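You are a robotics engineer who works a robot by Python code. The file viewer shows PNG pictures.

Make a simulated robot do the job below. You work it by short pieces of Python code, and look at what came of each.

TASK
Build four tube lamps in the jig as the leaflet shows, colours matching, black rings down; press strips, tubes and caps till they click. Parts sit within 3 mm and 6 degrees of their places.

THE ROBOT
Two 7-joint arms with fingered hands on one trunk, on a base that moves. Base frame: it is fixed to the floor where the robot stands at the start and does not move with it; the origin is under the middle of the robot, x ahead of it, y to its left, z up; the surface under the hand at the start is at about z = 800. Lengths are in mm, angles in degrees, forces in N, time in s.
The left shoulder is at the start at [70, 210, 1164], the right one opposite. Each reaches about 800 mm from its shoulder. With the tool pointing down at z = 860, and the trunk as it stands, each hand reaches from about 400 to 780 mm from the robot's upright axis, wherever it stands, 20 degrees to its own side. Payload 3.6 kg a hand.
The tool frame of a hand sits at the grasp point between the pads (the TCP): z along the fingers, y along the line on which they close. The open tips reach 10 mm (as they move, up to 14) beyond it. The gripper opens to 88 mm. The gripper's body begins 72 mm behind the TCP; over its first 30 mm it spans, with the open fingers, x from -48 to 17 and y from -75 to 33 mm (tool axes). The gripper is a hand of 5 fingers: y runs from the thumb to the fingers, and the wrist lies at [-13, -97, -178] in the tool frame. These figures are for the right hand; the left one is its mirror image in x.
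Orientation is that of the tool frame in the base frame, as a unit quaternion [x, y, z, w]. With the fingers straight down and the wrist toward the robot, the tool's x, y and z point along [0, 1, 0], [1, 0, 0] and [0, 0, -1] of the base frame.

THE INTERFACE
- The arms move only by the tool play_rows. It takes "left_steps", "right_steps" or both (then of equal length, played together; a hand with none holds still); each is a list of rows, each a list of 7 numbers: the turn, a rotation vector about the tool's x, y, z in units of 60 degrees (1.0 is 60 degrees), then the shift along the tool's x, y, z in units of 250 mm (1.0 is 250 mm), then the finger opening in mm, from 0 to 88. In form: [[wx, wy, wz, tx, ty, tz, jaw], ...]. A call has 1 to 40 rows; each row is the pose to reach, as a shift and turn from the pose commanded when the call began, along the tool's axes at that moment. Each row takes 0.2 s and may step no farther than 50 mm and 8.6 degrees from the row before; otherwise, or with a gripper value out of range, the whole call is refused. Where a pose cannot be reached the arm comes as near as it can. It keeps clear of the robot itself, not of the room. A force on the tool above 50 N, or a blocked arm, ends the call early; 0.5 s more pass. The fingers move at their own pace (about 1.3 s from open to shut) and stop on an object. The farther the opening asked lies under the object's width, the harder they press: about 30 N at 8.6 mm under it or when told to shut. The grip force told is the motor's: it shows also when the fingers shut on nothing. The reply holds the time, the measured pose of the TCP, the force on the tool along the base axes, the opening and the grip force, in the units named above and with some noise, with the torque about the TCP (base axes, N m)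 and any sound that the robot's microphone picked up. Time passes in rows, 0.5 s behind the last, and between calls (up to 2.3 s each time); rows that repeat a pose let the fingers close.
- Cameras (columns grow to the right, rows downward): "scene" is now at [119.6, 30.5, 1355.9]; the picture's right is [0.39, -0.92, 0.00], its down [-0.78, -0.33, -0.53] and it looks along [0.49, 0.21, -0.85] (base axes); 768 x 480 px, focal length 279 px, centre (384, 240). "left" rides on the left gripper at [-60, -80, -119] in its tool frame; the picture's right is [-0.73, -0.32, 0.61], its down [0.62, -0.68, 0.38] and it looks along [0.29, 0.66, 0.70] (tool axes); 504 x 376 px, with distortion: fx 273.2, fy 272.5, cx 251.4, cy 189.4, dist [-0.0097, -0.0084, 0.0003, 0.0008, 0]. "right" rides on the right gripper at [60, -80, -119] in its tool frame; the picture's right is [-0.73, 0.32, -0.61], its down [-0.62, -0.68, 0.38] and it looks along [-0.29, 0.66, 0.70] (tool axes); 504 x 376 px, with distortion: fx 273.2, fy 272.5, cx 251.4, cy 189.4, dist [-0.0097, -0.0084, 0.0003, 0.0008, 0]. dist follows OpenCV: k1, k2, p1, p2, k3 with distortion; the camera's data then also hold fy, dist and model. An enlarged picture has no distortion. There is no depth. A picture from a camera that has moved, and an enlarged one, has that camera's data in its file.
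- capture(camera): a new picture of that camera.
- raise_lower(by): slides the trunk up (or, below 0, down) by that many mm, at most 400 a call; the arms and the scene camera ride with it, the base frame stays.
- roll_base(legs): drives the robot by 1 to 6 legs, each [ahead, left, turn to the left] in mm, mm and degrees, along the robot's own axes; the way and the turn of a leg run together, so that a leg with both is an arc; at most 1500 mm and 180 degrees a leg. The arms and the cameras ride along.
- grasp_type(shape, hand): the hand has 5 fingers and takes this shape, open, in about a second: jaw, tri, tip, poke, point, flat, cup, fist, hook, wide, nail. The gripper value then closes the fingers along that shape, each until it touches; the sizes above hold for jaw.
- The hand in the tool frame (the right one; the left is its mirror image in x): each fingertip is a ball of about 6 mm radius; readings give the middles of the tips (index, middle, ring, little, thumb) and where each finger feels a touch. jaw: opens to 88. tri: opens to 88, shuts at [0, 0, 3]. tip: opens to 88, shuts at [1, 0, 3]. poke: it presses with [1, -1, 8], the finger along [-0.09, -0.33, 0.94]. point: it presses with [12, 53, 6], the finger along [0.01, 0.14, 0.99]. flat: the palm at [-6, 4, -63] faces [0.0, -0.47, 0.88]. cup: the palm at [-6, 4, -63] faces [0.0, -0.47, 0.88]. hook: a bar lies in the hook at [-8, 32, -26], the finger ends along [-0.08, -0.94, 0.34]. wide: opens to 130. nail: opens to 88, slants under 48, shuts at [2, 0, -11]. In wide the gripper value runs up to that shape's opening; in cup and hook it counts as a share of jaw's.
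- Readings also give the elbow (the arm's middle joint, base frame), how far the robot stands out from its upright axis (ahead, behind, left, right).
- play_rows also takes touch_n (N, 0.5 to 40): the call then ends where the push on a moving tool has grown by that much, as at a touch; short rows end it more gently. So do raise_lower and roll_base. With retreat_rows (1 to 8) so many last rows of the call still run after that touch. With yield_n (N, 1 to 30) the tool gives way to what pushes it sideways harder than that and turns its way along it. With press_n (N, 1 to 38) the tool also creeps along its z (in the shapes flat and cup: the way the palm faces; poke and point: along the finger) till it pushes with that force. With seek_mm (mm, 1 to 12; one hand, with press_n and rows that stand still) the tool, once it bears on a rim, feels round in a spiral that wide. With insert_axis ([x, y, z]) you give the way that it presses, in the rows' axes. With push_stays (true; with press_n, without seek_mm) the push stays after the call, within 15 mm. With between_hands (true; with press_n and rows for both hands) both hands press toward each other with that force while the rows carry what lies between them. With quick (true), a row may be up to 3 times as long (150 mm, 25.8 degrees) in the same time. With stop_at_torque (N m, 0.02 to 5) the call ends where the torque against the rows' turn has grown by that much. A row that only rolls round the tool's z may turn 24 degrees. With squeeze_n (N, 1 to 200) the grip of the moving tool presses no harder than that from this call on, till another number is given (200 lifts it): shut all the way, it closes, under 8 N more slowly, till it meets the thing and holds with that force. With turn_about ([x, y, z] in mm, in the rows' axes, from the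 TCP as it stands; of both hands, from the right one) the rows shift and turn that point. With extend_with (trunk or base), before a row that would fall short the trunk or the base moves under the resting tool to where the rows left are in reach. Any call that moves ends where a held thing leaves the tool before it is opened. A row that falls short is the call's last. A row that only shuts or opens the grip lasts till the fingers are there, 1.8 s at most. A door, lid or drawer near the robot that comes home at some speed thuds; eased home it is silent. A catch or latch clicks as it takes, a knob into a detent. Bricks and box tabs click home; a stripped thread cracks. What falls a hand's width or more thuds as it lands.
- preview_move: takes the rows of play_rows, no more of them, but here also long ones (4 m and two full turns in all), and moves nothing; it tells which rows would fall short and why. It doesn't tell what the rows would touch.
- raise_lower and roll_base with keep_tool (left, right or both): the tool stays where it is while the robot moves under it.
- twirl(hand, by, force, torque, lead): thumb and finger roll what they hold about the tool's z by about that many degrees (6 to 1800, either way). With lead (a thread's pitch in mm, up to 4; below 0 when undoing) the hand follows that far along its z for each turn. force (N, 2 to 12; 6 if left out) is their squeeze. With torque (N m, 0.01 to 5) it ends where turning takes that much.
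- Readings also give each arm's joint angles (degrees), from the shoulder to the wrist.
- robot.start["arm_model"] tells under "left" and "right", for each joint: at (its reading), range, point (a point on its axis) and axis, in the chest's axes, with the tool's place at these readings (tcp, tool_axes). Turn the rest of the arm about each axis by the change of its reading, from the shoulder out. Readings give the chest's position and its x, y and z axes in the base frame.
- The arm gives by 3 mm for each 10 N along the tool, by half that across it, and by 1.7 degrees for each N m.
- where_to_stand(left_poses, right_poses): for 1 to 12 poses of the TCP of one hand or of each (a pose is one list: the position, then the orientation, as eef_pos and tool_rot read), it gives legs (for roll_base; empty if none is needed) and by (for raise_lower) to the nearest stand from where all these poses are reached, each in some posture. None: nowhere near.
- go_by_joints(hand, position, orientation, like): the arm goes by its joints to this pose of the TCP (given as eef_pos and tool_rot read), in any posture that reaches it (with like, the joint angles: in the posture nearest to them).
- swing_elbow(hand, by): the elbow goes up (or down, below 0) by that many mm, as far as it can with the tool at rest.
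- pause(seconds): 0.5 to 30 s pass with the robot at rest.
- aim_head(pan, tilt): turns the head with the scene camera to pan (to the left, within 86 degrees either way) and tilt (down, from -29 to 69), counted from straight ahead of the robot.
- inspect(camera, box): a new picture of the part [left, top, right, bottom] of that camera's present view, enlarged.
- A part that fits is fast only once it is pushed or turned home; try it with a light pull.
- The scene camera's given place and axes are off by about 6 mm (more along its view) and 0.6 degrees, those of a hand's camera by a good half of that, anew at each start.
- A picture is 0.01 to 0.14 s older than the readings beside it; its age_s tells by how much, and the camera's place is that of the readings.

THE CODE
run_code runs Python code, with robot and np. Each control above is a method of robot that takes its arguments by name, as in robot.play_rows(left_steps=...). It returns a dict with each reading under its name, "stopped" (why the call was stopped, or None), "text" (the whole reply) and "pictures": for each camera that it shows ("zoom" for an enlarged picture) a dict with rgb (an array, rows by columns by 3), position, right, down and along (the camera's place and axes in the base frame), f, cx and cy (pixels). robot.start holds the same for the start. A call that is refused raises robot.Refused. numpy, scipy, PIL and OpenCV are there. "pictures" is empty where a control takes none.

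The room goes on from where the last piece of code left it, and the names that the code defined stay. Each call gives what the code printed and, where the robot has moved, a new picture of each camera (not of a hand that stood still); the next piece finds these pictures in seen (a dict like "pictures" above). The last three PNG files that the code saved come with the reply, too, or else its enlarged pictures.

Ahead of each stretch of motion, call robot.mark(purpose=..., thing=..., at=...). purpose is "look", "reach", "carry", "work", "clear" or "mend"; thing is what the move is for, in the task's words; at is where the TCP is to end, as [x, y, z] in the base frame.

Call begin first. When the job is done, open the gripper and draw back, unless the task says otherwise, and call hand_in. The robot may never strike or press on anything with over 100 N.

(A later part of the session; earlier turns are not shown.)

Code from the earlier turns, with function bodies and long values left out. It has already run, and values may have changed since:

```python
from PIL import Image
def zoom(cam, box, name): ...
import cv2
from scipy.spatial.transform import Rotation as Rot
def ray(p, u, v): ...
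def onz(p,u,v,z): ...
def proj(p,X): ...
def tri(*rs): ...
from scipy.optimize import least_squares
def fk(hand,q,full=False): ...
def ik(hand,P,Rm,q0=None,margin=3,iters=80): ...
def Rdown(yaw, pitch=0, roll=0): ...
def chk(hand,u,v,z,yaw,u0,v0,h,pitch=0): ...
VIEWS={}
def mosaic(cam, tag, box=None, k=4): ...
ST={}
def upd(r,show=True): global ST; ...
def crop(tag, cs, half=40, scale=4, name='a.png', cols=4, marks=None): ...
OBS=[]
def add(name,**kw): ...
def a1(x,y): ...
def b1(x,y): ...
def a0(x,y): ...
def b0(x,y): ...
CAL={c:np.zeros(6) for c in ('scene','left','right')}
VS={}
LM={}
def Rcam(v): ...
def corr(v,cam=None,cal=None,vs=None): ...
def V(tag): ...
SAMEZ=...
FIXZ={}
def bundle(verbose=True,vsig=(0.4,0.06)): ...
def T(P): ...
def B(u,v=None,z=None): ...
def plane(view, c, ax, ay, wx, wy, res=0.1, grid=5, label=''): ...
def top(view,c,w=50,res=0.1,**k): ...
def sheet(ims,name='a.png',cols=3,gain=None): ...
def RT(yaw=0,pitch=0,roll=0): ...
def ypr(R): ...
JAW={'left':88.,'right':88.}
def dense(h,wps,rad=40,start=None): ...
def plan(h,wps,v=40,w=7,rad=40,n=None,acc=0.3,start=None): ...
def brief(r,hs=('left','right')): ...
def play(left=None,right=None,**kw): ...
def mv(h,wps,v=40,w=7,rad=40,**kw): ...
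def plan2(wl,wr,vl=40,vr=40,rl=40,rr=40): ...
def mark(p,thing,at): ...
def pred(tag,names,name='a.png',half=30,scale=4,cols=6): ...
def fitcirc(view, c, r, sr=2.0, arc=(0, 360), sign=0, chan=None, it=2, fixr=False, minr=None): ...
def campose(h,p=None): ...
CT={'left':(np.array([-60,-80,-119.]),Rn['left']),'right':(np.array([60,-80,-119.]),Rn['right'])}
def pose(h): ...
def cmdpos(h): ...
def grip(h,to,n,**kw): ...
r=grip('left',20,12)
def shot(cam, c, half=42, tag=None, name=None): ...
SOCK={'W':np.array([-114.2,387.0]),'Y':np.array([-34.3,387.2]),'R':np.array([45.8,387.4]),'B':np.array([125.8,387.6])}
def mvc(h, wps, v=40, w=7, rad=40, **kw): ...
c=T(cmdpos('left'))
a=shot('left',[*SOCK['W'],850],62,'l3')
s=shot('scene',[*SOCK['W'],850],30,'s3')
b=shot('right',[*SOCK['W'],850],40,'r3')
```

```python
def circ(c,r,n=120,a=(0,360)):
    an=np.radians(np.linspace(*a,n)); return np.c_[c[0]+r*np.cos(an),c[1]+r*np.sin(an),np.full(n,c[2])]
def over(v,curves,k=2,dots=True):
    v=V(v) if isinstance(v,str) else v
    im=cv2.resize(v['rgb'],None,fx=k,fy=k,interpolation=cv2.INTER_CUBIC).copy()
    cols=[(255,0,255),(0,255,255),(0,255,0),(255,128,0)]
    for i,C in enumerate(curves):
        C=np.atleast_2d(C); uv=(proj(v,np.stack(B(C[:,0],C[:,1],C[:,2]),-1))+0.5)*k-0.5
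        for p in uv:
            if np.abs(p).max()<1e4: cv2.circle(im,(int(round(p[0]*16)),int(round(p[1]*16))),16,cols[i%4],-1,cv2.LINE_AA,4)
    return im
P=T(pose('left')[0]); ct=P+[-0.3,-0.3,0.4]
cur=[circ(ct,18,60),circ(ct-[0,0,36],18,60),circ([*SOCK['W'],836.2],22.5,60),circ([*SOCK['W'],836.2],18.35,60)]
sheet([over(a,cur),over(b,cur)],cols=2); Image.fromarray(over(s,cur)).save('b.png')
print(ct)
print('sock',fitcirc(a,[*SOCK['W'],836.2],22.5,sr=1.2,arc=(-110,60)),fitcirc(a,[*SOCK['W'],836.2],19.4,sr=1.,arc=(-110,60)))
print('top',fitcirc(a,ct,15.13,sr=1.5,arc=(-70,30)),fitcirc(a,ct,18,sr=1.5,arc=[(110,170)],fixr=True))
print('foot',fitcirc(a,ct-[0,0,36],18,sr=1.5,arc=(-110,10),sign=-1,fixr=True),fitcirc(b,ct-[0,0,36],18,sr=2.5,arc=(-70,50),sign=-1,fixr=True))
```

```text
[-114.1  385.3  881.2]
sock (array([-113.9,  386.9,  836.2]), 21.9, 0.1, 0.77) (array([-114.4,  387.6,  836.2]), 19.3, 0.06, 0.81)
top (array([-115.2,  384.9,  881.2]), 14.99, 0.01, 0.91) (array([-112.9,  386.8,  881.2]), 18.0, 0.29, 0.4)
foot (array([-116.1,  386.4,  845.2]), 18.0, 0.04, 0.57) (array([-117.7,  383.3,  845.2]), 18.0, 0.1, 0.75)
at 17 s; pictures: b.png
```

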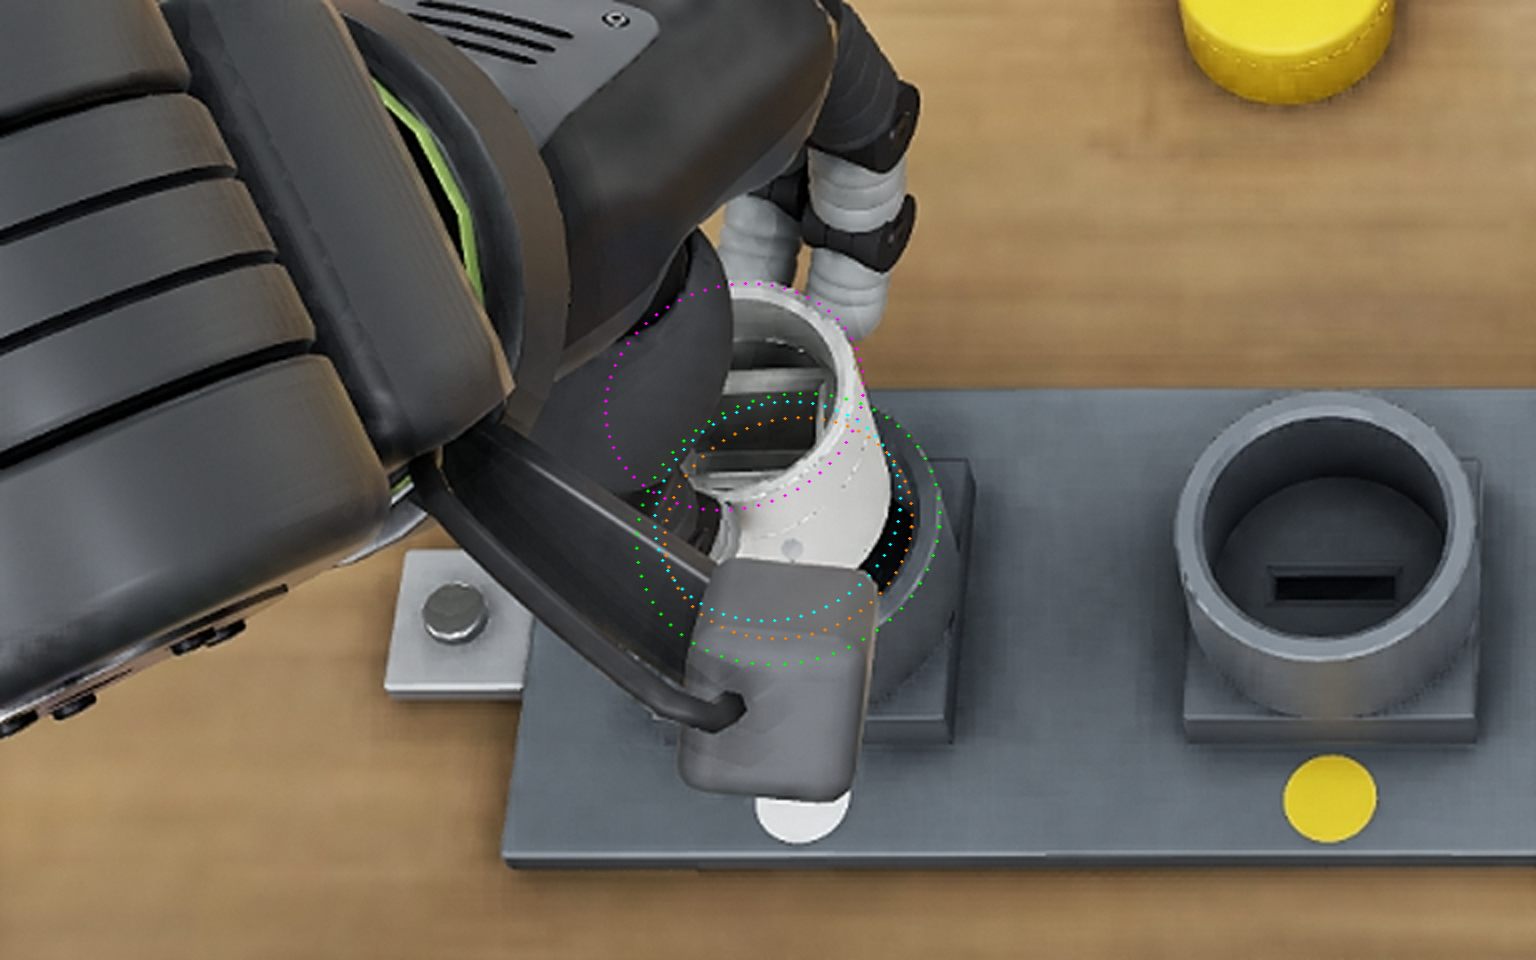

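View /workdir/runs/start0/a.png

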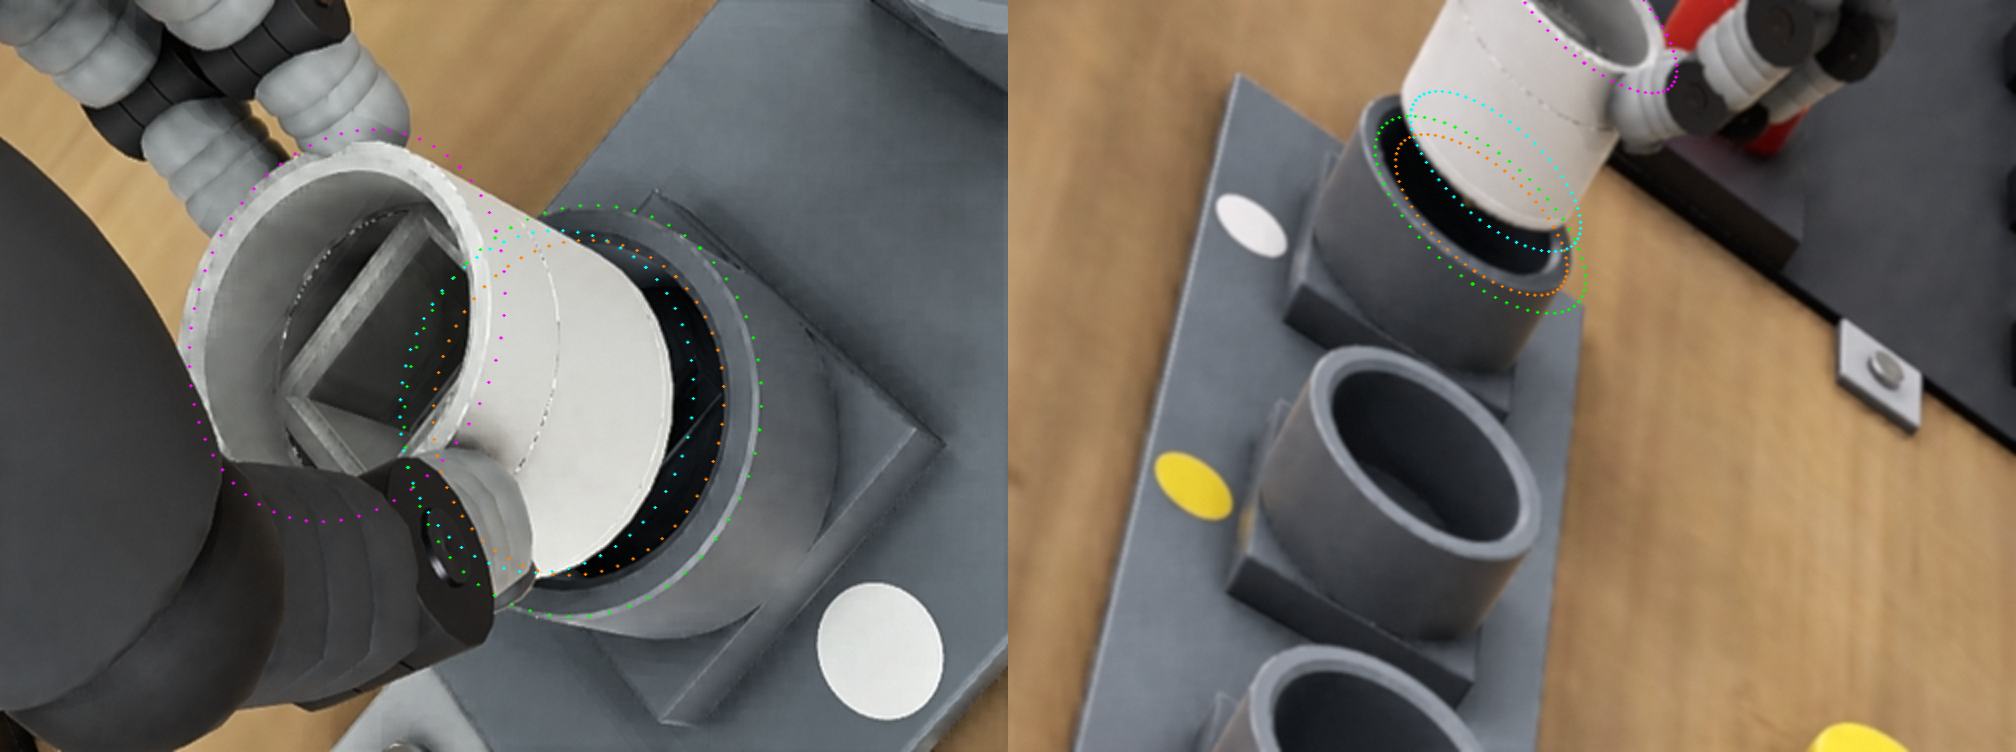

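```python
print(np.round(T(pose('right')[0]),2).tolist(),np.round(ypr(pose('right')[1]),2).tolist())
print({k:(np.round(v,4).tolist() if k!='cam' else v) for k,v in VIEWS['r3'].items() if k!='rgb'})
print({k:(np.round(v,4).tolist() if k!='cam' else v) for k,v in VIEWS['r2'].items() if k!='rgb'})
for v,n in ((a,'l3'),(b,'r3'),(s,'s3'),(V('r2'),'r2')):
    for d in ('dotW','dotY'):
        try: print(n,d,T(LM[d]),fitcirc(v,T(LM[d]),7,sr=4,it=3))
        except Exception as e: print(n,d,e)
```

```text
[335.36, 379.08, 998.15] [65.1, 0.29, 0.14]
{'position': [419.7, -235.5, 1116.9], 'right': [0.7348, 0.3031, 0.6067], 'down': [0.6063, -0.6944, -0.3874], 'along': [0.3038, 0.6526, -0.6941], 'f': 1252.1, 'cx': 497.4, 'cy': 880.0, 'age_s': 0.028, 'cam': 'right'}
{'cam': 'right', 'f': 1092.8, 'cx': 725.6, 'cy': 757.6, 'position': [422.3, -235.1, 1116.7], 'right': [0.7357, 0.302, 0.6062], 'down': [0.6044, -0.6965, -0.3866], 'along': [0.3055, 0.6509, -0.6951], 'spread': [0.0, 0.0, 0.0]}
l3 dotW [-114.   355.9  805.9] (array([-114.4,  355.6,  805.9]), 7.04, 0.0, 1.0)
numpy/_core/fromnumeric.py:3860: RuntimeWarning: Mean of empty slice.
  return _methods._mean(a, axis=axis, dtype=dtype,
numpy/_core/_methods.py:144: RuntimeWarning: invalid value encountered in scalar divide
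  ret = ret.dtype.type(ret / rcount)
l3 dotY [-34.1 356.2 805.8] (array([-34.1, 356.2, 805.8]), 7.0, nan, 0.0)
r3 dotW [-114.   355.9  805.9] (array([-116.1,  352.5,  805.9]), 7.2, 0.06, 0.95)
r3 dotY [-34.1 356.2 805.8] (array([-36.1, 352.8, 805.8]), 7.16, 0.05, 0.98)
s3 dotW [-114.   355.9  805.9] (array([-113.9,  356.1,  805.9]), 7.03, 0.01, 0.53)
s3 dotY [-34.1 356.2 805.8] (array([-33.9, 356.3, 805.8]), 7.02, 0.05, 1.0)
r2 dotW [-114.   355.9  805.9] (array([-114. ,  356.2,  805.9]), 7.24, 0.1, 0.89)
r2 dotY [-34.1 356.2 805.8] (array([-34.1, 356.3, 805.8]), 7.17, 0.05, 0.96)
at 17 s; pictures: none, as the robot has not moved
```

```python
print(ST['right_eef_pos'],ST['right_tool_rot'],ST['right_joint angles'],ST['chest position'],ST['chest axes'],ST['robot x, y, heading'])
mosaic('right','r3m',[70,0,340,376],k=4)
A=cv2.cvtColor(VIEWS['r2']['rgb'],cv2.COLOR_RGB2GRAY).astype(np.float32); Bm=cv2.cvtColor(VIEWS['r3m']['rgb'],cv2.COLOR_RGB2GRAY).astype(np.float32)
def shift(A,Bm,x,y,h=40,s=20):
    m=cv2.matchTemplate(Bm[y-h-s:y+h+s,x-h-s:x+h+s],A[y-h:y+h,x-h:x+h],cv2.TM_CCOEFF_NORMED); j,i=np.unravel_index(m.argmax(),m.shape)
    f=lambda a,b,c:0.5*(a-c)/(a-2*b+c)
    try: return round(i-s+f(*m[j,i-1:i+2]),2),round(j-s+f(*m[j-1:j+2,i]),2),round(float(m.max()),2)
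    except Exception: return None
for x,y in ((398,87),(343,336),(372,667),(686,871),(673,339),(952,445),(150,1420),(700,1440),(520,1380),(770,700)):
    print((x,y),shift(A,Bm,x,y))
print(VIEWS['r3m']['position'],VIEWS['r2']['position'])
```

```text
[481.7, -156.7, 999.1] [0.013, 1.0, 0.002, -0.003] [106.7, 85.2, -122.1, 112.3, 115.3, -48.5, -52.9] [-22.7, -27.5, 1254.5] [[0.9203, 0.3912, -0.0018], [-0.3912, 0.9203, 0.0007], [0.002, 0.0001, 1.0]] [-27.3, -27.6, 23.1]
(398, 87) (np.float64(-1.01), np.float64(-0.33), 0.99)
(343, 336) (np.float64(-0.74), np.float64(-0.63), 0.98)
(372, 667) (np.float64(-0.32), np.float64(-1.24), 0.99)
(686, 871) (np.float64(-0.63), np.float64(-1.72), 0.99)
(673, 339) (np.float64(-1.11), np.float64(-0.69), 1.0)
(952, 445) (np.float64(-1.14), np.float64(-0.81), 1.0)
(150, 1420) (np.float64(-0.17), np.float64(-3.36), 1.0)
(700, 1440) (np.float64(-0.24), np.float64(-3.24), 1.0)
(520, 1380) (np.float64(0.07), np.float64(-0.04), 1.0)
(770, 700) (np.float64(-0.01), np.float64(-0.01), 1.0)
[ 419.7 -235.5 1116.9] [ 422.3 -235.1 1116.7]
at 17 s; pictures: 242_zoom.png, 243_zoom.png, 244_zoom.png
```

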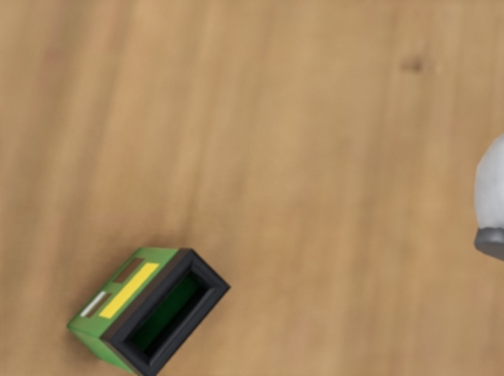

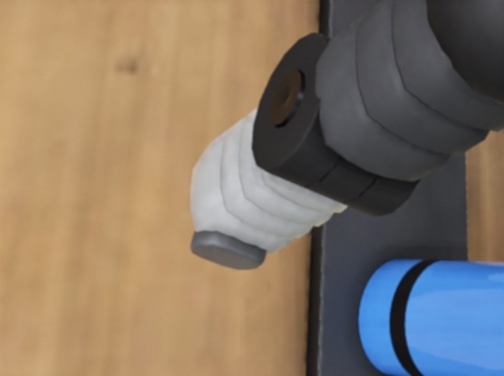

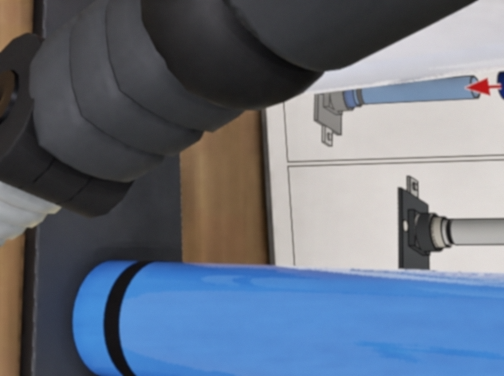

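```python
mosaic('left','l3m',[110,0,504,376],k=4)
mosaic('scene','s3m',[160,80,640,340],k=5)
RD={'l0':([378.9,423.4,1128.2],[0.707,0.707,-0.001,0.001]),'l1':([158.2,510.7,1127.5],[0.552,0.834,-0.001,0.001]),
'r0':([547.1,77.3,1107.9],[0.708,0.707,-0.001,0.001]),'r1':([447.5,257.4,1107.4],[0.552,0.834,-0.001,0]),
'l2':(B(-328.5,449.3,897.6),Rot.from_matrix(RT(-15.1,-0.07,0.09)).as_quat()),'r2':(B(334.4,379.4,998.7),Rot.from_matrix(RT(65.01,0.22,0.35)).as_quat()),
'l3m':(ST['left_eef_pos'],ST['left_tool_rot']),'r3m':(ST['right_eef_pos'],ST['right_tool_rot'])}
def gray(v):
    if 'g' not in v: v['g']=np.log(v['rgb'].astype(np.float32).mean(2)+8)
    return v['g']
def rect(v,c,w,res,ax=(1,0,0),ay=(0,1,0)):
    xs=(np.arange(int(w/res))-(int(w/res)-1)/2)*res; XX,YY=np.meshgrid(xs,-xs)
    P=np.array(c,float)+XX[...,None]*np.array(ax,float)+YY[...,None]*np.array(ay,float)
    Pb=np.stack(B(P[...,0],P[...,1],P[...,2]),-1).reshape(-1,3)
    if ((Pb-v['position'])@v['along']).min()<20: return None
    uv=proj(v,Pb).reshape(*XX.shape,2).astype(np.float32); H,W=v['rgb'].shape[:2]
    if uv.min()<4 or uv[...,0].max()>W-5 or uv[...,1].max()>H-5: return None
    return cv2.remap(v['rgb'],uv[...,0],uv[...,1],cv2.INTER_LINEAR)
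def hp(im,s1,s2):
    g=np.log(im.astype(np.float32).mean(2)+8); return cv2.GaussianBlur(g,(0,0),s1)-cv2.GaussianBlur(g,(0,0),s2)
def iswood(im):
    h=cv2.cvtColor(im,cv2.COLOR_RGB2HSV); return ((h[...,0]>8)&(h[...,0]<23)&(h[...,1]>60)&(h[...,1]<175)&(h[...,2]>70)).mean()
def match(ref,v,c,w=30,s=6,res=0.25,wood=True,**k):
    A=rect(ref,c,w,res,**k); Bq=rect(v,c,w+2*s,res,**k)
    if A is None or Bq is None or (wood and (iswood(A)<0.995 or iswood(Bq)<0.995)): return None
    m=cv2.matchTemplate(hp(Bq,2.5,12),hp(A,2.5,12)[8:-8,8:-8],cv2.TM_CCOEFF_NORMED); j,i=np.unravel_index(m.argmax(),m.shape)
    if not(0<i<m.shape[1]-1 and 0<j<m.shape[0]-1): return None
    f=lambda a,b,c:0.5*(a-c)/(a-2*b+c); c0=(m.shape[0]-1)/2
    return (i-c0+f(*m[j,i-1:i+2]))*res,-(j-c0+f(*m[j-1:j+2,i]))*res,float(m.max()),float(-(m[j,i-1]-2*m[j,i]+m[j,i+1]))
ZT=800.5; ref=V('s1'); tags=['s0','s2','s3m','l0','l1','l2','l3m','r0','r1','r2','r3m']; cand=[]
for u in np.arange(-520,560,30.):
    for v_ in np.arange(245,770,30.):
        A=rect(ref,[u,v_,ZT],30,0.25)
        if A is None or iswood(A)<0.995: continue
        g=hp(A,2.5,12)[8:-8,8:-8]; cand.append((float((np.diff(g,axis=1)**2).mean()),u,v_))
cand.sort(reverse=True); print(len(cand))
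res_={}
for sc,u,v_ in cand[:200]:
    for t in tags:
        m=match(ref,V(t),[u,v_,ZT])
        if m and m[2]>0.8: res_.setdefault(t,[]).append((u,v_,*m))
for t in tags:
    a_=np.array(res_.get(t,[[0]*6])); print(t,len(a_),np.round(np.median(a_[:,2:5],0),2).tolist(),np.round(1.5*np.median(np.abs(a_[:,2:4]-np.median(a_[:,2:4],0)),0),2).tolist())
```

```text
328
s0 166 [0.05, 0.01, 0.95] [0.1, 0.06]
s2 163 [0.1, -0.01, 0.95] [0.11, 0.14]
s3m 141 [0.15, 0.26, 0.95] [0.11, 0.13]
l0 66 [0.29, 0.72, 0.94] [0.3, 0.24]
l1 36 [-0.24, 0.3, 0.96] [0.27, 0.15]
l2 16 [0.07, 0.24, 0.95] [0.12, 0.2]
l3m 40 [-0.34, 0.38, 0.95] [0.2, 0.68]
r0 22 [0.1, -0.09, 0.94] [0.27, 0.14]
r1 73 [0.19, 0.48, 0.94] [0.09, 0.25]
r2 82 [0.53, 0.41, 0.92] [0.63, 0.41]
r3m 75 [-2.23, -2.9, 0.91] [1.37, 0.3]
at 17 s; pictures: 276_zoom.png, 277_zoom.png, 278_zoom.png
```

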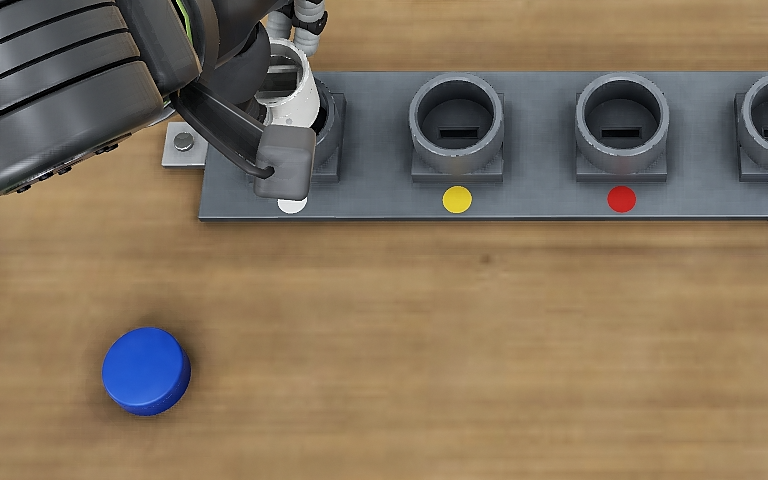

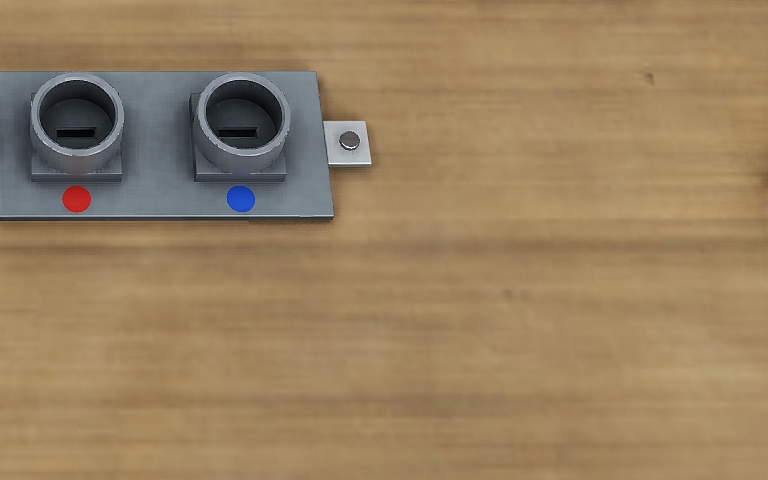

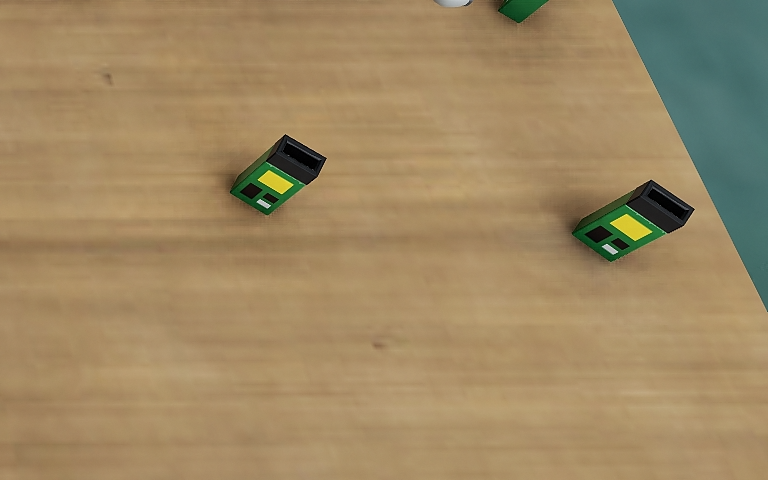

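```python
TEX={}
def addtex(t,n=200,view=None,s=6):
    ref=V('s1'); v=view or V(t); A=[];Bq=[]
    for sc,u,v_ in cand[:n]:
        m=match(ref,v,[u,v_,ZT],s=s)
        if m and m[2]>0.85:
            A.append(proj(ref,B(u,v_,ZT))[0]); Bq.append(proj(v,B(u+m[0],v_+m[1],ZT))[0])
    TEX[t]=(np.array(A),np.array(Bq)); return len(A)
for t in tags: addtex(t)
def onzv(v,uv,z):
    d=v['along']+((uv[:,:1]-v['cx'])/v['f'])*v['right']+((uv[:,1:]-v['cy'])/v['f'])*v['down']
    return v['position']+d*((z-v['position'][2])/d[:,2:])
def bundle2(views,vsig=(0.4,0.04),loose=(),commit=False,verbose=True):
    global ZT
    names=sorted({o[0] for o in OBS}); tags=sorted({o[1] for o in OBS}|set(TEX)); cams=['scene','left','right']
    X0=[]
    for n in names:
        if n in LM: X0.append(LM[n])
        else: X0.append(tri(*[ray(V(t),*uv) for m,t,uv in OBS if m==n])[0])
    x0=np.r_[np.concatenate([CAL[c] for c in cams]),np.concatenate([VS.get(t,np.zeros(6)) for t in tags]),np.ravel(X0),ZT]
    ni={n:i for i,n in enumerate(names)}
    by={t:(np.array([ni[o[0]] for o in OBS if o[1]==t],int),np.array([o[2] for o in OBS if o[1]==t])) for t in tags}
    lite={t:{k:v for k,v in views[t].items() if k!='rgb'} for t in tags}
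    sig=np.array([[vsig[0]]*3+[vsig[1]]*3 if t not in loose else [4]*3+[.4]*3 for t in tags])
    def res(x,split=False):
        cal=x[:18].reshape(3,6); vs=x[18:18+6*len(tags)].reshape(-1,6); X=x[18+6*len(tags):-1].reshape(-1,3); zt=x[-1]
        W={t:corr(lite[t],cal=cal[cams.index(lite[t]['cam'])],vs=vs[j]) for j,t in enumerate(tags)}
        out=[]; per={}
        for t in tags:
            e=proj(W[t],X[by[t][0]])-by[t][1] if len(by[t][0]) else np.zeros((0,2)); out.append(e.ravel()/1.2); e2=np.zeros((0,2))
            if t in TEX and len(TEX[t][0]):
                e2=T(onzv(W['s1'],TEX[t][0],zt)-onzv(W[t],TEX[t][1],zt))[:,:2]; out.append((e2/np.array([0.4,0.2])).ravel())
            per[t]=(e,e2)
        if split: return per
        out.append(cal[0]/np.array([4,4,6,.5,.5,.5])); out.append(cal[1]/np.array([2.5,2.5,3.5,.3,.3,.3])); out.append(cal[2]/np.array([2.5,2.5,3.5,.3,.3,.3]))
        out.append((vs/sig).ravel())
        for g in SAMEZ:
            z=np.array([X[ni[n],2] for n in g if n in ni])
            if len(z)>1: out.append((z-z.mean())/0.2)
        for n,(z,s) in FIXZ.items(): out.append([((zt if n=='table' else X[ni[n],2])-z)/s])
        return np.concatenate(out)
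    s=least_squares(res,x0,loss='soft_l1',f_scale=2.0,x_scale='jac'); x=s.x; per=res(x,True)
    sd=np.sqrt(np.diag(np.linalg.pinv(s.jac.T@s.jac)))
    print('cost',round(s.cost,1),'ZT',round(x[-1],2),'+-',round(sd[-1],2))
    if verbose:
        for i,c in enumerate(cams): print(c,np.round(x[6*i:6*i+6],2).tolist(),'sd',np.round(sd[6*i:6*i+6],2).tolist())
        for j,t in enumerate(tags):
            e,e2=per[t]; print('  ',t,'px',round(float(np.sqrt((e**2).sum(1).mean())),2) if len(e) else None,'tex',np.round(np.sqrt((e2**2).mean(0)),2).tolist() if len(e2) else None,'slack',np.round(x[18+6*j:24+6*j],2).tolist())
    if commit:
        for i,c in enumerate(cams): CAL[c]=x[6*i:6*i+6]
        for j,t in enumerate(tags): VS[t]=x[18+6*j:24+6*j]
        X=x[18+6*len(tags):-1].reshape(-1,3); ZT=x[-1]
        for n,i in ni.items(): LM[n]=X[i]
    return x
x=bundle2(VIEWS,vsig=(1.0,0.1),loose=('r3m',))
V2=dict(VIEWS)
for t,(P,q) in RD.items():
    h=VIEWS[t]['cam']; R=Rot.from_quat(q).as_matrix(); w=dict(VIEWS[t]); w['position']=np.array(P)+R@CT[h][0]; w['right'],w['down'],w['along']=(R@CT[h][1]).T; V2[t]=w
x2=bundle2(V2,vsig=(1.0,0.1))
```

```text
cost 156.7 ZT 799.27 +- 2.22
scene [0.39, 3.76, 6.75, -0.19, 0.31, -0.37] sd [1.41, 1.48, 2.21, 0.06, 0.09, 0.12]
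left [-0.61, -3.85, 2.31, -0.3, 0.01, 0.09] sd [1.55, 1.59, 1.89, 0.09, 0.08, 0.1]
right [-0.11, -1.33, -1.16, 0.03, 0.14, -0.31] sd [1.45, 1.17, 1.73, 0.1, 0.08, 0.1]
   l0 px 1.29 tex [0.15, 0.07] slack [0.49, 0.48, -0.43, -0.02, 0.06, -0.01]
   l1 px 1.51 tex [0.14, 0.08] slack [-1.07, -0.46, 0.49, 0.06, -0.07, 0.02]
   l2 px 0.92 tex [0.16, 0.08] slack [0.44, -0.2, 0.09, -0.05, -0.1, 0.02]
   l3m px None tex [0.14, 0.07] slack [-0.06, -0.3, 0.04, -0.03, 0.11, -0.03]
   r0 px 0.57 tex [0.09, 0.05] slack [-0.2, -0.27, 0.61, -0.07, 0.04, 0.05]
   r1 px 0.56 tex [0.13, 0.07] slack [0.02, 0.53, -0.36, 0.03, -0.01, -0.05]
   r2 px 0.92 tex [0.18, 0.07] slack [0.03, -0.57, -0.35, 0.05, -0.01, -0.04]
   r3m px None tex [0.23, 0.09] slack [2.21, 1.54, 0.4, -0.08, 0.0, 0.12]
   s0 px 0.87 tex [0.14, 0.07] slack [-0.02, 0.07, -0.01, 0.0, 0.01, -0.0]
   s1 px 1.01 tex None slack [-0.03, 0.05, 0.05, 0.0, 0.01, -0.0]
   s2 px 0.42 tex [0.12, 0.07] slack [0.08, 0.05, 0.05, -0.0, -0.0, -0.0]
   s3m px None tex [0.11, 0.06] slack [-0.01, 0.05, 0.08, -0.01, 0.0, -0.0]
cost 157.4 ZT 800.04 +- 2.18
scene [-0.42, 3.98, 5.79, -0.19, 0.34, -0.35] sd [1.38, 1.46, 2.18, 0.05, 0.09, 0.12]
left [-1.05, -3.53, 2.39, -0.31, -0.07, 0.02] sd [1.54, 1.53, 1.87, 0.09, 0.07, 0.1]
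right [0.33, -0.29, -0.71, -0.04, 0.22, -0.32] sd [1.43, 1.12, 1.68, 0.09, 0.08, 0.1]
   l0 px 1.29 tex [0.15, 0.07] slack [-0.29, -0.26, -0.01, -0.02, 0.02, 0.09]
   l1 px 1.54 tex [0.14, 0.07] slack [-0.54, -0.61, -0.65, -0.04, 0.04, 0.03]
   l2 px 0.89 tex [0.15, 0.08] slack [0.86, 0.25, 0.42, 0.01, -0.02, -0.06]
   l3m px None tex [0.15, 0.07] slack [-0.14, 0.14, 0.41, 0.03, -0.05, -0.06]
   r0 px 0.56 tex [0.1, 0.05] slack [-0.36, 0.43, 0.12, 0.01, -0.14, 0.07]
   r1 px 0.57 tex [0.13, 0.07] slack [-0.12, 0.29, 0.48, 0.01, 0.01, 0.03]
   r2 px 0.92 tex [0.18, 0.07] slack [0.21, -0.24, -0.62, -0.02, 0.07, -0.1]
   r3m px None tex [0.23, 0.09] slack [0.33, -0.53, -0.05, -0.0, 0.07, -0.03]
   s0 px 0.86 tex [0.14, 0.07] slack [0.0, 0.08, -0.03, 0.0, 0.01, -0.0]
   s1 px 1.01 tex None slack [-0.02, 0.05, 0.04, 0.0, 0.0, -0.0]
   s2 px 0.42 tex [0.12, 0.07] slack [0.04, 0.05, 0.05, -0.0, -0.0, -0.0]
   s3m px None tex [0.11, 0.06] slack [-0.05, 0.04, 0.08, -0.01, 0.0, -0.0]
at 17 s; pictures: none, as the robot has not moved
```

```python
for t in RD:
    w=VIEWS[t]; w['position']=0.7*V2[t]['position']+0.3*w['position']
    for k in ('right','down','along'): w[k]=0.5*(V2[t][k]+w[k])
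x=bundle2(VIEWS,vsig=(0.5,0.06),commit=True)
def toolcam(h,p):
    w=dict(p); w['position']=CT[h][0].copy(); w['right'],w['down'],w['along']=CT[h][1].T; return corr(w,h)
def tipsover(h,p,tips,k=1,r=6):
    w=toolcam(h,p); im=cv2.resize(p['rgb'],None,fx=k,fy=k,interpolation=cv2.INTER_CUBIC).copy()
    for c in tips:
        c=np.array(c,float); d=c-w['position']; d/=np.linalg.norm(d); e1=np.cross(d,[0,0,1]); e1/=np.linalg.norm(e1); e2=np.cross(d,e1)
        for an in np.radians(np.arange(0,360,10)):
            q=(proj(w,c+r*(np.cos(an)*e1+np.sin(an)*e2))[0]+0.5)*k-0.5; cv2.circle(im,(int(q[0]*16),int(q[1]*16)),16,(255,0,255),-1,cv2.LINE_AA,4)
    return im
i1=tipsover('left',VIEWS['l2'],[[-7.7,35.5,3.2],[7.0,34.8,2.8],[0.3,-36.0,2.0]])[650:1400,100:750]
i2=tipsover('right',VIEWS['r2'],ST['right_fingertips'])[550:1450,400:1080]
sheet([i1,i2],cols=2)
print('reading',T(np.array(ST['left_eef_pos'])),'cam',T(campose('left')[0]),'cmd',T(cmdpos('left')))
for n in ('cupW','cupR','cupB','cupY','dotW','dotB','jigLs','jigRs','knot','led4'): print(n,T(LM[n]))
```

```text
cost 160.6 ZT 799.89 +- 2.06
scene [0.03, 3.98, 6.14, -0.19, 0.34, -0.36] sd [0.97, 1.23, 1.9, 0.04, 0.06, 0.08]
left [-0.73, -3.87, 2.32, -0.3, -0.02, 0.06] sd [1.37, 1.14, 1.62, 0.06, 0.05, 0.07]
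right [0.42, -0.38, -0.85, -0.02, 0.18, -0.3] sd [1.31, 0.94, 1.51, 0.06, 0.05, 0.07]
   l0 px 1.3 tex [0.15, 0.07] slack [0.02, 0.05, -0.12, -0.01, 0.03, 0.04]
   l1 px 1.56 tex [0.14, 0.07] slack [-0.55, -0.38, -0.31, 0.02, -0.02, 0.02]
   l2 px 0.89 tex [0.17, 0.08] slack [0.61, 0.17, 0.23, -0.02, -0.04, -0.01]
   l3m px None tex [0.15, 0.07] slack [-0.08, 0.02, 0.25, -0.0, 0.02, -0.04]
   r0 px 0.56 tex [0.11, 0.05] slack [-0.35, 0.16, 0.31, -0.02, -0.05, 0.04]
   r1 px 0.58 tex [0.13, 0.07] slack [-0.1, 0.24, 0.25, 0.02, -0.0, -0.02]
   r2 px 0.92 tex [0.18, 0.07] slack [-0.08, -0.41, -0.64, 0.03, 0.02, -0.07]
   r3m px None tex [0.23, 0.09] slack [0.62, -0.02, -0.02, -0.03, 0.03, 0.04]
   s0 px 0.87 tex [0.14, 0.07] slack [0.0, 0.03, -0.06, 0.0, 0.0, -0.0]
   s1 px 1.01 tex None slack [-0.01, 0.0, 0.01, 0.0, 0.0, 0.0]
   s2 px 0.42 tex [0.12, 0.07] slack [0.04, 0.01, 0.03, -0.0, -0.0, -0.0]
   s3m px None tex [0.11, 0.06] slack [-0.04, 0.01, 0.06, -0.01, 0.0, -0.0]
reading [-113.1  384.3  881.6] cam [-113.8  385.6  880.8] cmd [-114.5  386.8  880.1]
cupW [-329.   450.4  848.9]
cupR [-259.4  450.5  848.8]
cupB [-398.9  451.2  848.9]
cupY [-469.   451.6  848.9]
dotW [-114.6  355.3  806.3]
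dotB [125.2 355.4 806.3]
jigLs [-171.9  386.9  806.1]
jigRs [182.  386.7 806.2]
knot [ -0.6 662.3 800. ]
led4 [-259.5  553.5  966.6]
at 17 s; pictures: scene, a.png
```

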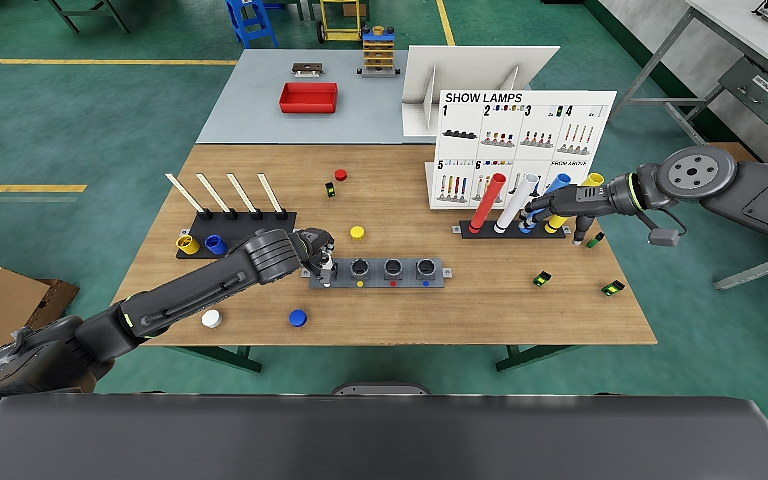

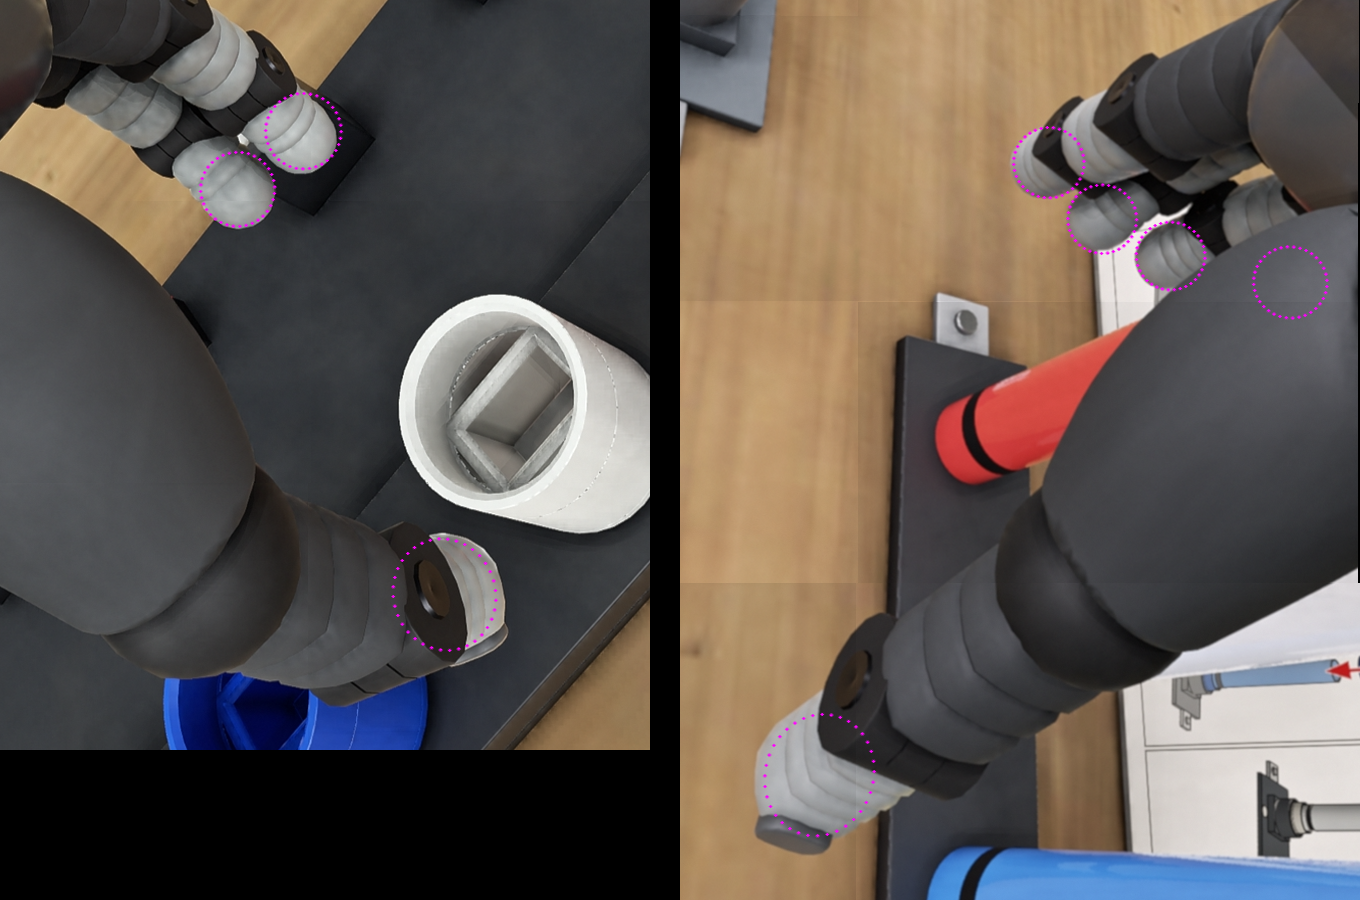

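```python
def pose(h,p=None):
    Pc,Rc=campose(h,p); Pr=np.array(ST[h+'_eef_pos'],float); Rr=Rot.from_quat(ST[h+'_tool_rot'])
    return 0.75*Pr+0.25*Pc, Rot.from_matrix(np.array([Rc,Rr.as_matrix()])).mean().as_matrix()
def fixpose(p,cam):
    p=dict(p); p['cam']=cam
    if cam!='scene':
        P,R=pose(cam,p); p['position']=P+R@CT[cam][0]; p['right'],p['down'],p['along']=(R@CT[cam][1]).T
    return p
def shot(cam,c,half=42,tag=None,name=None):
    W,H=(768,480) if cam=='scene' else (504,376)
    base=corr(fixpose(robot.capture(camera=cam)['pictures'][cam],cam))
    u,v=proj(base,B(c))[0]; hw=half*W/H
    u=np.clip(u,hw,W-hw); v=np.clip(v,half,H-half)
    p=fixpose(robot.inspect(camera=cam,box=[int(round(u-hw)),int(round(v-half)),int(round(u+hw)),int(round(v+half))])['pictures']['zoom'],cam)
    if tag: VIEWS[tag]=p
    if name: Image.fromarray(p['rgb']).save(name)
    return corr(p)
def circ3(specs,c,r,**k):
    rs=[];out=[]
    for v,kw in specs:
        v=V(v) if isinstance(v,str) else v
        o=fitcirc(v,c,**{'r':r,**k,**kw}); out.append((np.round(o[0][:2],1).tolist(),*o[1:])); rs.append(ray(v,*proj(v,B(o[0]))[0]))
    X,e=tri(*rs); return T(X),e,out
for n in 'WYRB':
    X,e,o=circ3([(t,{}) for t in ('s0','s1','s2','r2')],[*SOCK[n],836.2],18.35,sr=1.5,sign=1); print(n,X,e); SOCK[n]=X[:2]
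CUP={}
for n,tg in (('W',('l1','l2','s1','s2')),('R',('l1','l2','s1','s2')),('B',('l1','s1','s0')),('Y',('l1','s1','s0'))):
    X,e,o=circ3([(t,{}) for t in tg],T(LM['cup'+n])+[0,0.5,0],18,sr=1.5,arc=(40,170)); print('cup',n,X,e); CUP[n]=X
P=T(pose('left')[0]); print('tcp',P)
print('foot',circ3([('l3m',dict(arc=(-110,10))),('r3m',dict(arc=(-60,60)))],P+[-1,1,-36],18,sr=2.5,sign=-1,fixr=True))
print('top',circ3([('l3m',dict(arc=(-70,30))),('s3m',dict(arc=(-80,80))),('r3m',dict(arc=(0,70)))],P+[-1,0,0],15.1,sr=1.5,fixr=True,sign=1))
```

```text
W [-114.7  386.5  836.7] [0.0, 0.0, 0.0, 0.1]
Y [-34.8 386.4 836.8] [0.0, 0.0, 0.0, 0.1]
R [ 45.2 386.5 836.6] [0.0, 0.0, 0.0, 0.0]
B [125.1 386.4 836.7] [0.0, 0.0, 0.0, 0.0]
cup W [-329.4  451.5  848.8] [0.1, 0.1, 0.1, 0.1]
cup R [-259.5  451.4  848.8] [0.2, 0.1, 0.0, 0.1]
cup B [-399.3  451.6  848.6] [0.1, 0.0, 0.0]
cup Y [-469.3  451.6  848.5] [0.1, 0.0, 0.1]
tcp [-113.3  384.6  881.4]
foot (array([-116.5,  386.1,  845.5]), [0.2, 0.2], [([-116.6, 386.4], 18.0, 0.02, 1.0), ([-116.5, 386.0], 18.0, 0.21, 0.65)])
top (array([-116. ,  386.2,  880.1]), [0.3, 0.3, 0.5], [([-115.6, 385.0], 15.1, 0.02, 0.94), ([-115.5, 385.3], 15.1, 0.09, 0.69), ([-113.9, 386.2], 15.1, 0.13, 0.83)])
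at 17 s; pictures: none, as the robot has not moved
```

```python
def fitline(v,c,ang,L,sr=1.5,sign=0,up=None):
    # straight edge in a level plane through c, along the direction ang: returns offset to its left and angle
    v=V(v) if isinstance(v,str) else v; c=np.array(c,float); im=v['rgb'].astype(np.float32)
    d=np.array([np.cos(np.radians(ang)),np.sin(np.radians(ang)),0]); n=np.array([-d[1],d[0],0])
    ts=np.linspace(-L/2,L/2,40); rs=np.arange(-sr,sr,0.04)
    Q=c+ts[:,None,None]*d+rs[None,:,None]*n
    uv=proj(v,np.stack(B(Q[...,0],Q[...,1],Q[...,2]),-1).reshape(-1,3)).reshape(*Q.shape[:2],2).astype(np.float32)
    s=cv2.GaussianBlur(cv2.remap(im,uv[...,0],uv[...,1],cv2.INTER_CUBIC),(15,3),3); g=np.gradient(s,axis=1)
    g=np.linalg.norm(g,axis=2) if sign==0 else sign*g.sum(2)
    y=rs[g[:,3:-3].argmax(1)+3]; o=least_squares(lambda x:x[0]+x[1]*ts-y,[np.median(y),0],loss='cauchy',f_scale=0.08)
    return round(float(o.x[0]),2),round(float(ang+np.degrees(np.arctan(o.x[1]))),2),round(float(np.median(np.abs(o.fun))),2)
a=shot('left',[-116,386,866],40); s=shot('scene',[-116,386,866],25)
sheet([top(a,[-116,386,866.5],w=40,res=0.07),top(s,[-116,386,866.5],w=40,res=0.07)],cols=2)
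for v in (a,s): print(fitline(v,[-114,386+6.3,866.5],0,12,sign=1))
print(fitline('l2',[-329.4,451.5+6.3,834.5],0,14,sign=1,sr=1.2),fitline('l1',[-329.4,451.5+6.3,834.5],0,14,sign=1,sr=1.2))
```

```text
(1.11, 2.08, 0.01)
(0.92, 2.59, 0.04)
(0.8, -0.04, 0.0) (0.53, -0.13, 0.01)
at 17 s; pictures: a.png
```

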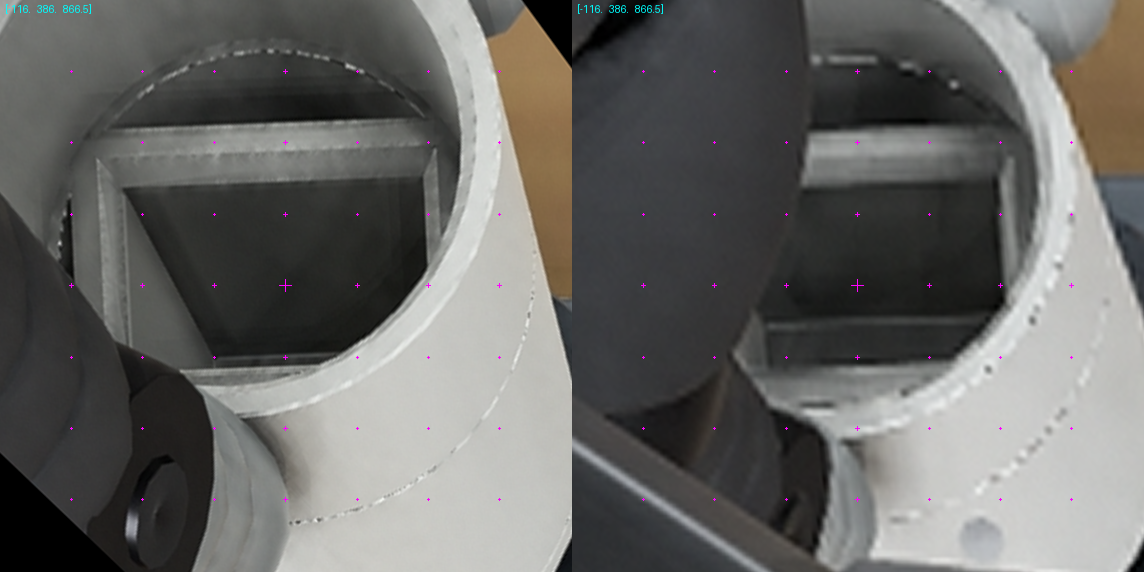

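```python
P,R=pose('left'); P=T(P)
def Rz(a): return Rot.from_euler('z',a,degrees=True).as_matrix()
tgt=P+[1.7,0.3,0]
r=mv('left',[([tgt[0],tgt[1],875],Rz(-2.1)@R),([tgt[0],tgt[1],845],)],v=5,rad=2,touch_n=4)
```

```text
left: uvz [-112.1  388.   868.6] ypr [-17.02, -0.17, 0.08] F [ 0.5 -0.6 -0.2] M [-0.02, 0.01, -0.02] open 28.9 grip 10.9 q [23.0, 47.0, -56.0, 123.0, 16.0, -68.0, 50.0] elbow [-401.1  142.1 1051.2]
t 18.9 stopped stopped in row 7 (left hand): the force on the tool changed by as much as was asked; the commanded pose now lies on the row's line, as far along as the tool got chest [  16.1  -32.  1254.5] {'left_touch': [[-5.3, 16.2, 2.9], [6.5, 16.6, 3.2], None, None, [0.7, -17.3, 1.4]], "left joints allow a turn about the tool's z of": [230.0, -10.0], 'stopped in row 7 (left hand)': "the force on the tool changed by as much as was asked; the commanded pose now lies on the row's line, as far along as the tool got"}
at 19 s; pictures: scene, left
```

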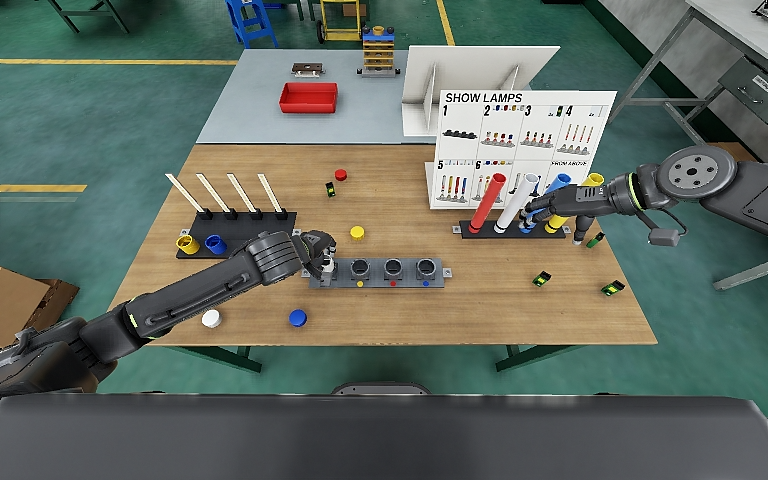

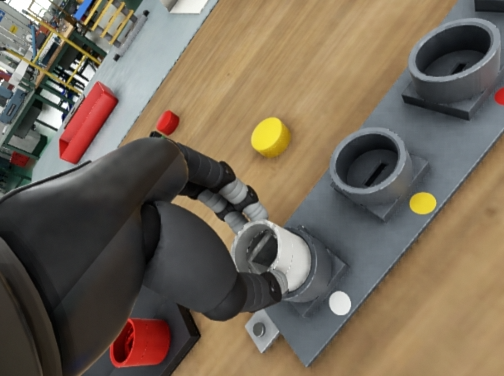

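```python
P=T(pose('left')[0]); print(P,'cmd',T(cmdpos('left')),ST['left_fingertips'])
a=shot('left',[*SOCK['W'],845],55); s=shot('scene',[*SOCK['W'],850],25); b=shot('right',[*SOCK['W'],850],30)
ct=np.array([*SOCK['W'],867.5])
cur=[circ(ct,18,60),circ([*SOCK['W'],836.7],22.5,60)]
sheet([over(a,cur),over(b,cur)],'a.png',cols=1)
print(fitcirc(a,ct,15.1,sr=2.5,arc=(-70,30),sign=1,fixr=True),fitcirc(a,[*SOCK['W'],836.7],22.5,sr=1.2,arc=(-110,60)))
print(fitcirc(s,ct,15.1,sr=2.5,arc=(-70,70),sign=1,fixr=True))
Image.fromarray(s['rgb']).save('b.png')
```

```text
[-112.1  388.   868.6] cmd [-112.8  387.1  867.2] [[-6.6, 19.0, 2.1], [6.2, 20.8, 4.0], [20.9, -3.4, -54.8], [30.6, -4.8, -58.7], [0.1, -21.9, 2.2]]
(array([-114.8,  389.2,  867.5]), 15.1, 0.03, 0.88) (array([-111.3,  388.4,  836.7]), 18.83, 0.23, 0.47)
(array([-114.1,  387.2,  867.5]), 15.1, 0.05, 0.83)
at 19 s; pictures: scene, a.png, b.png
```

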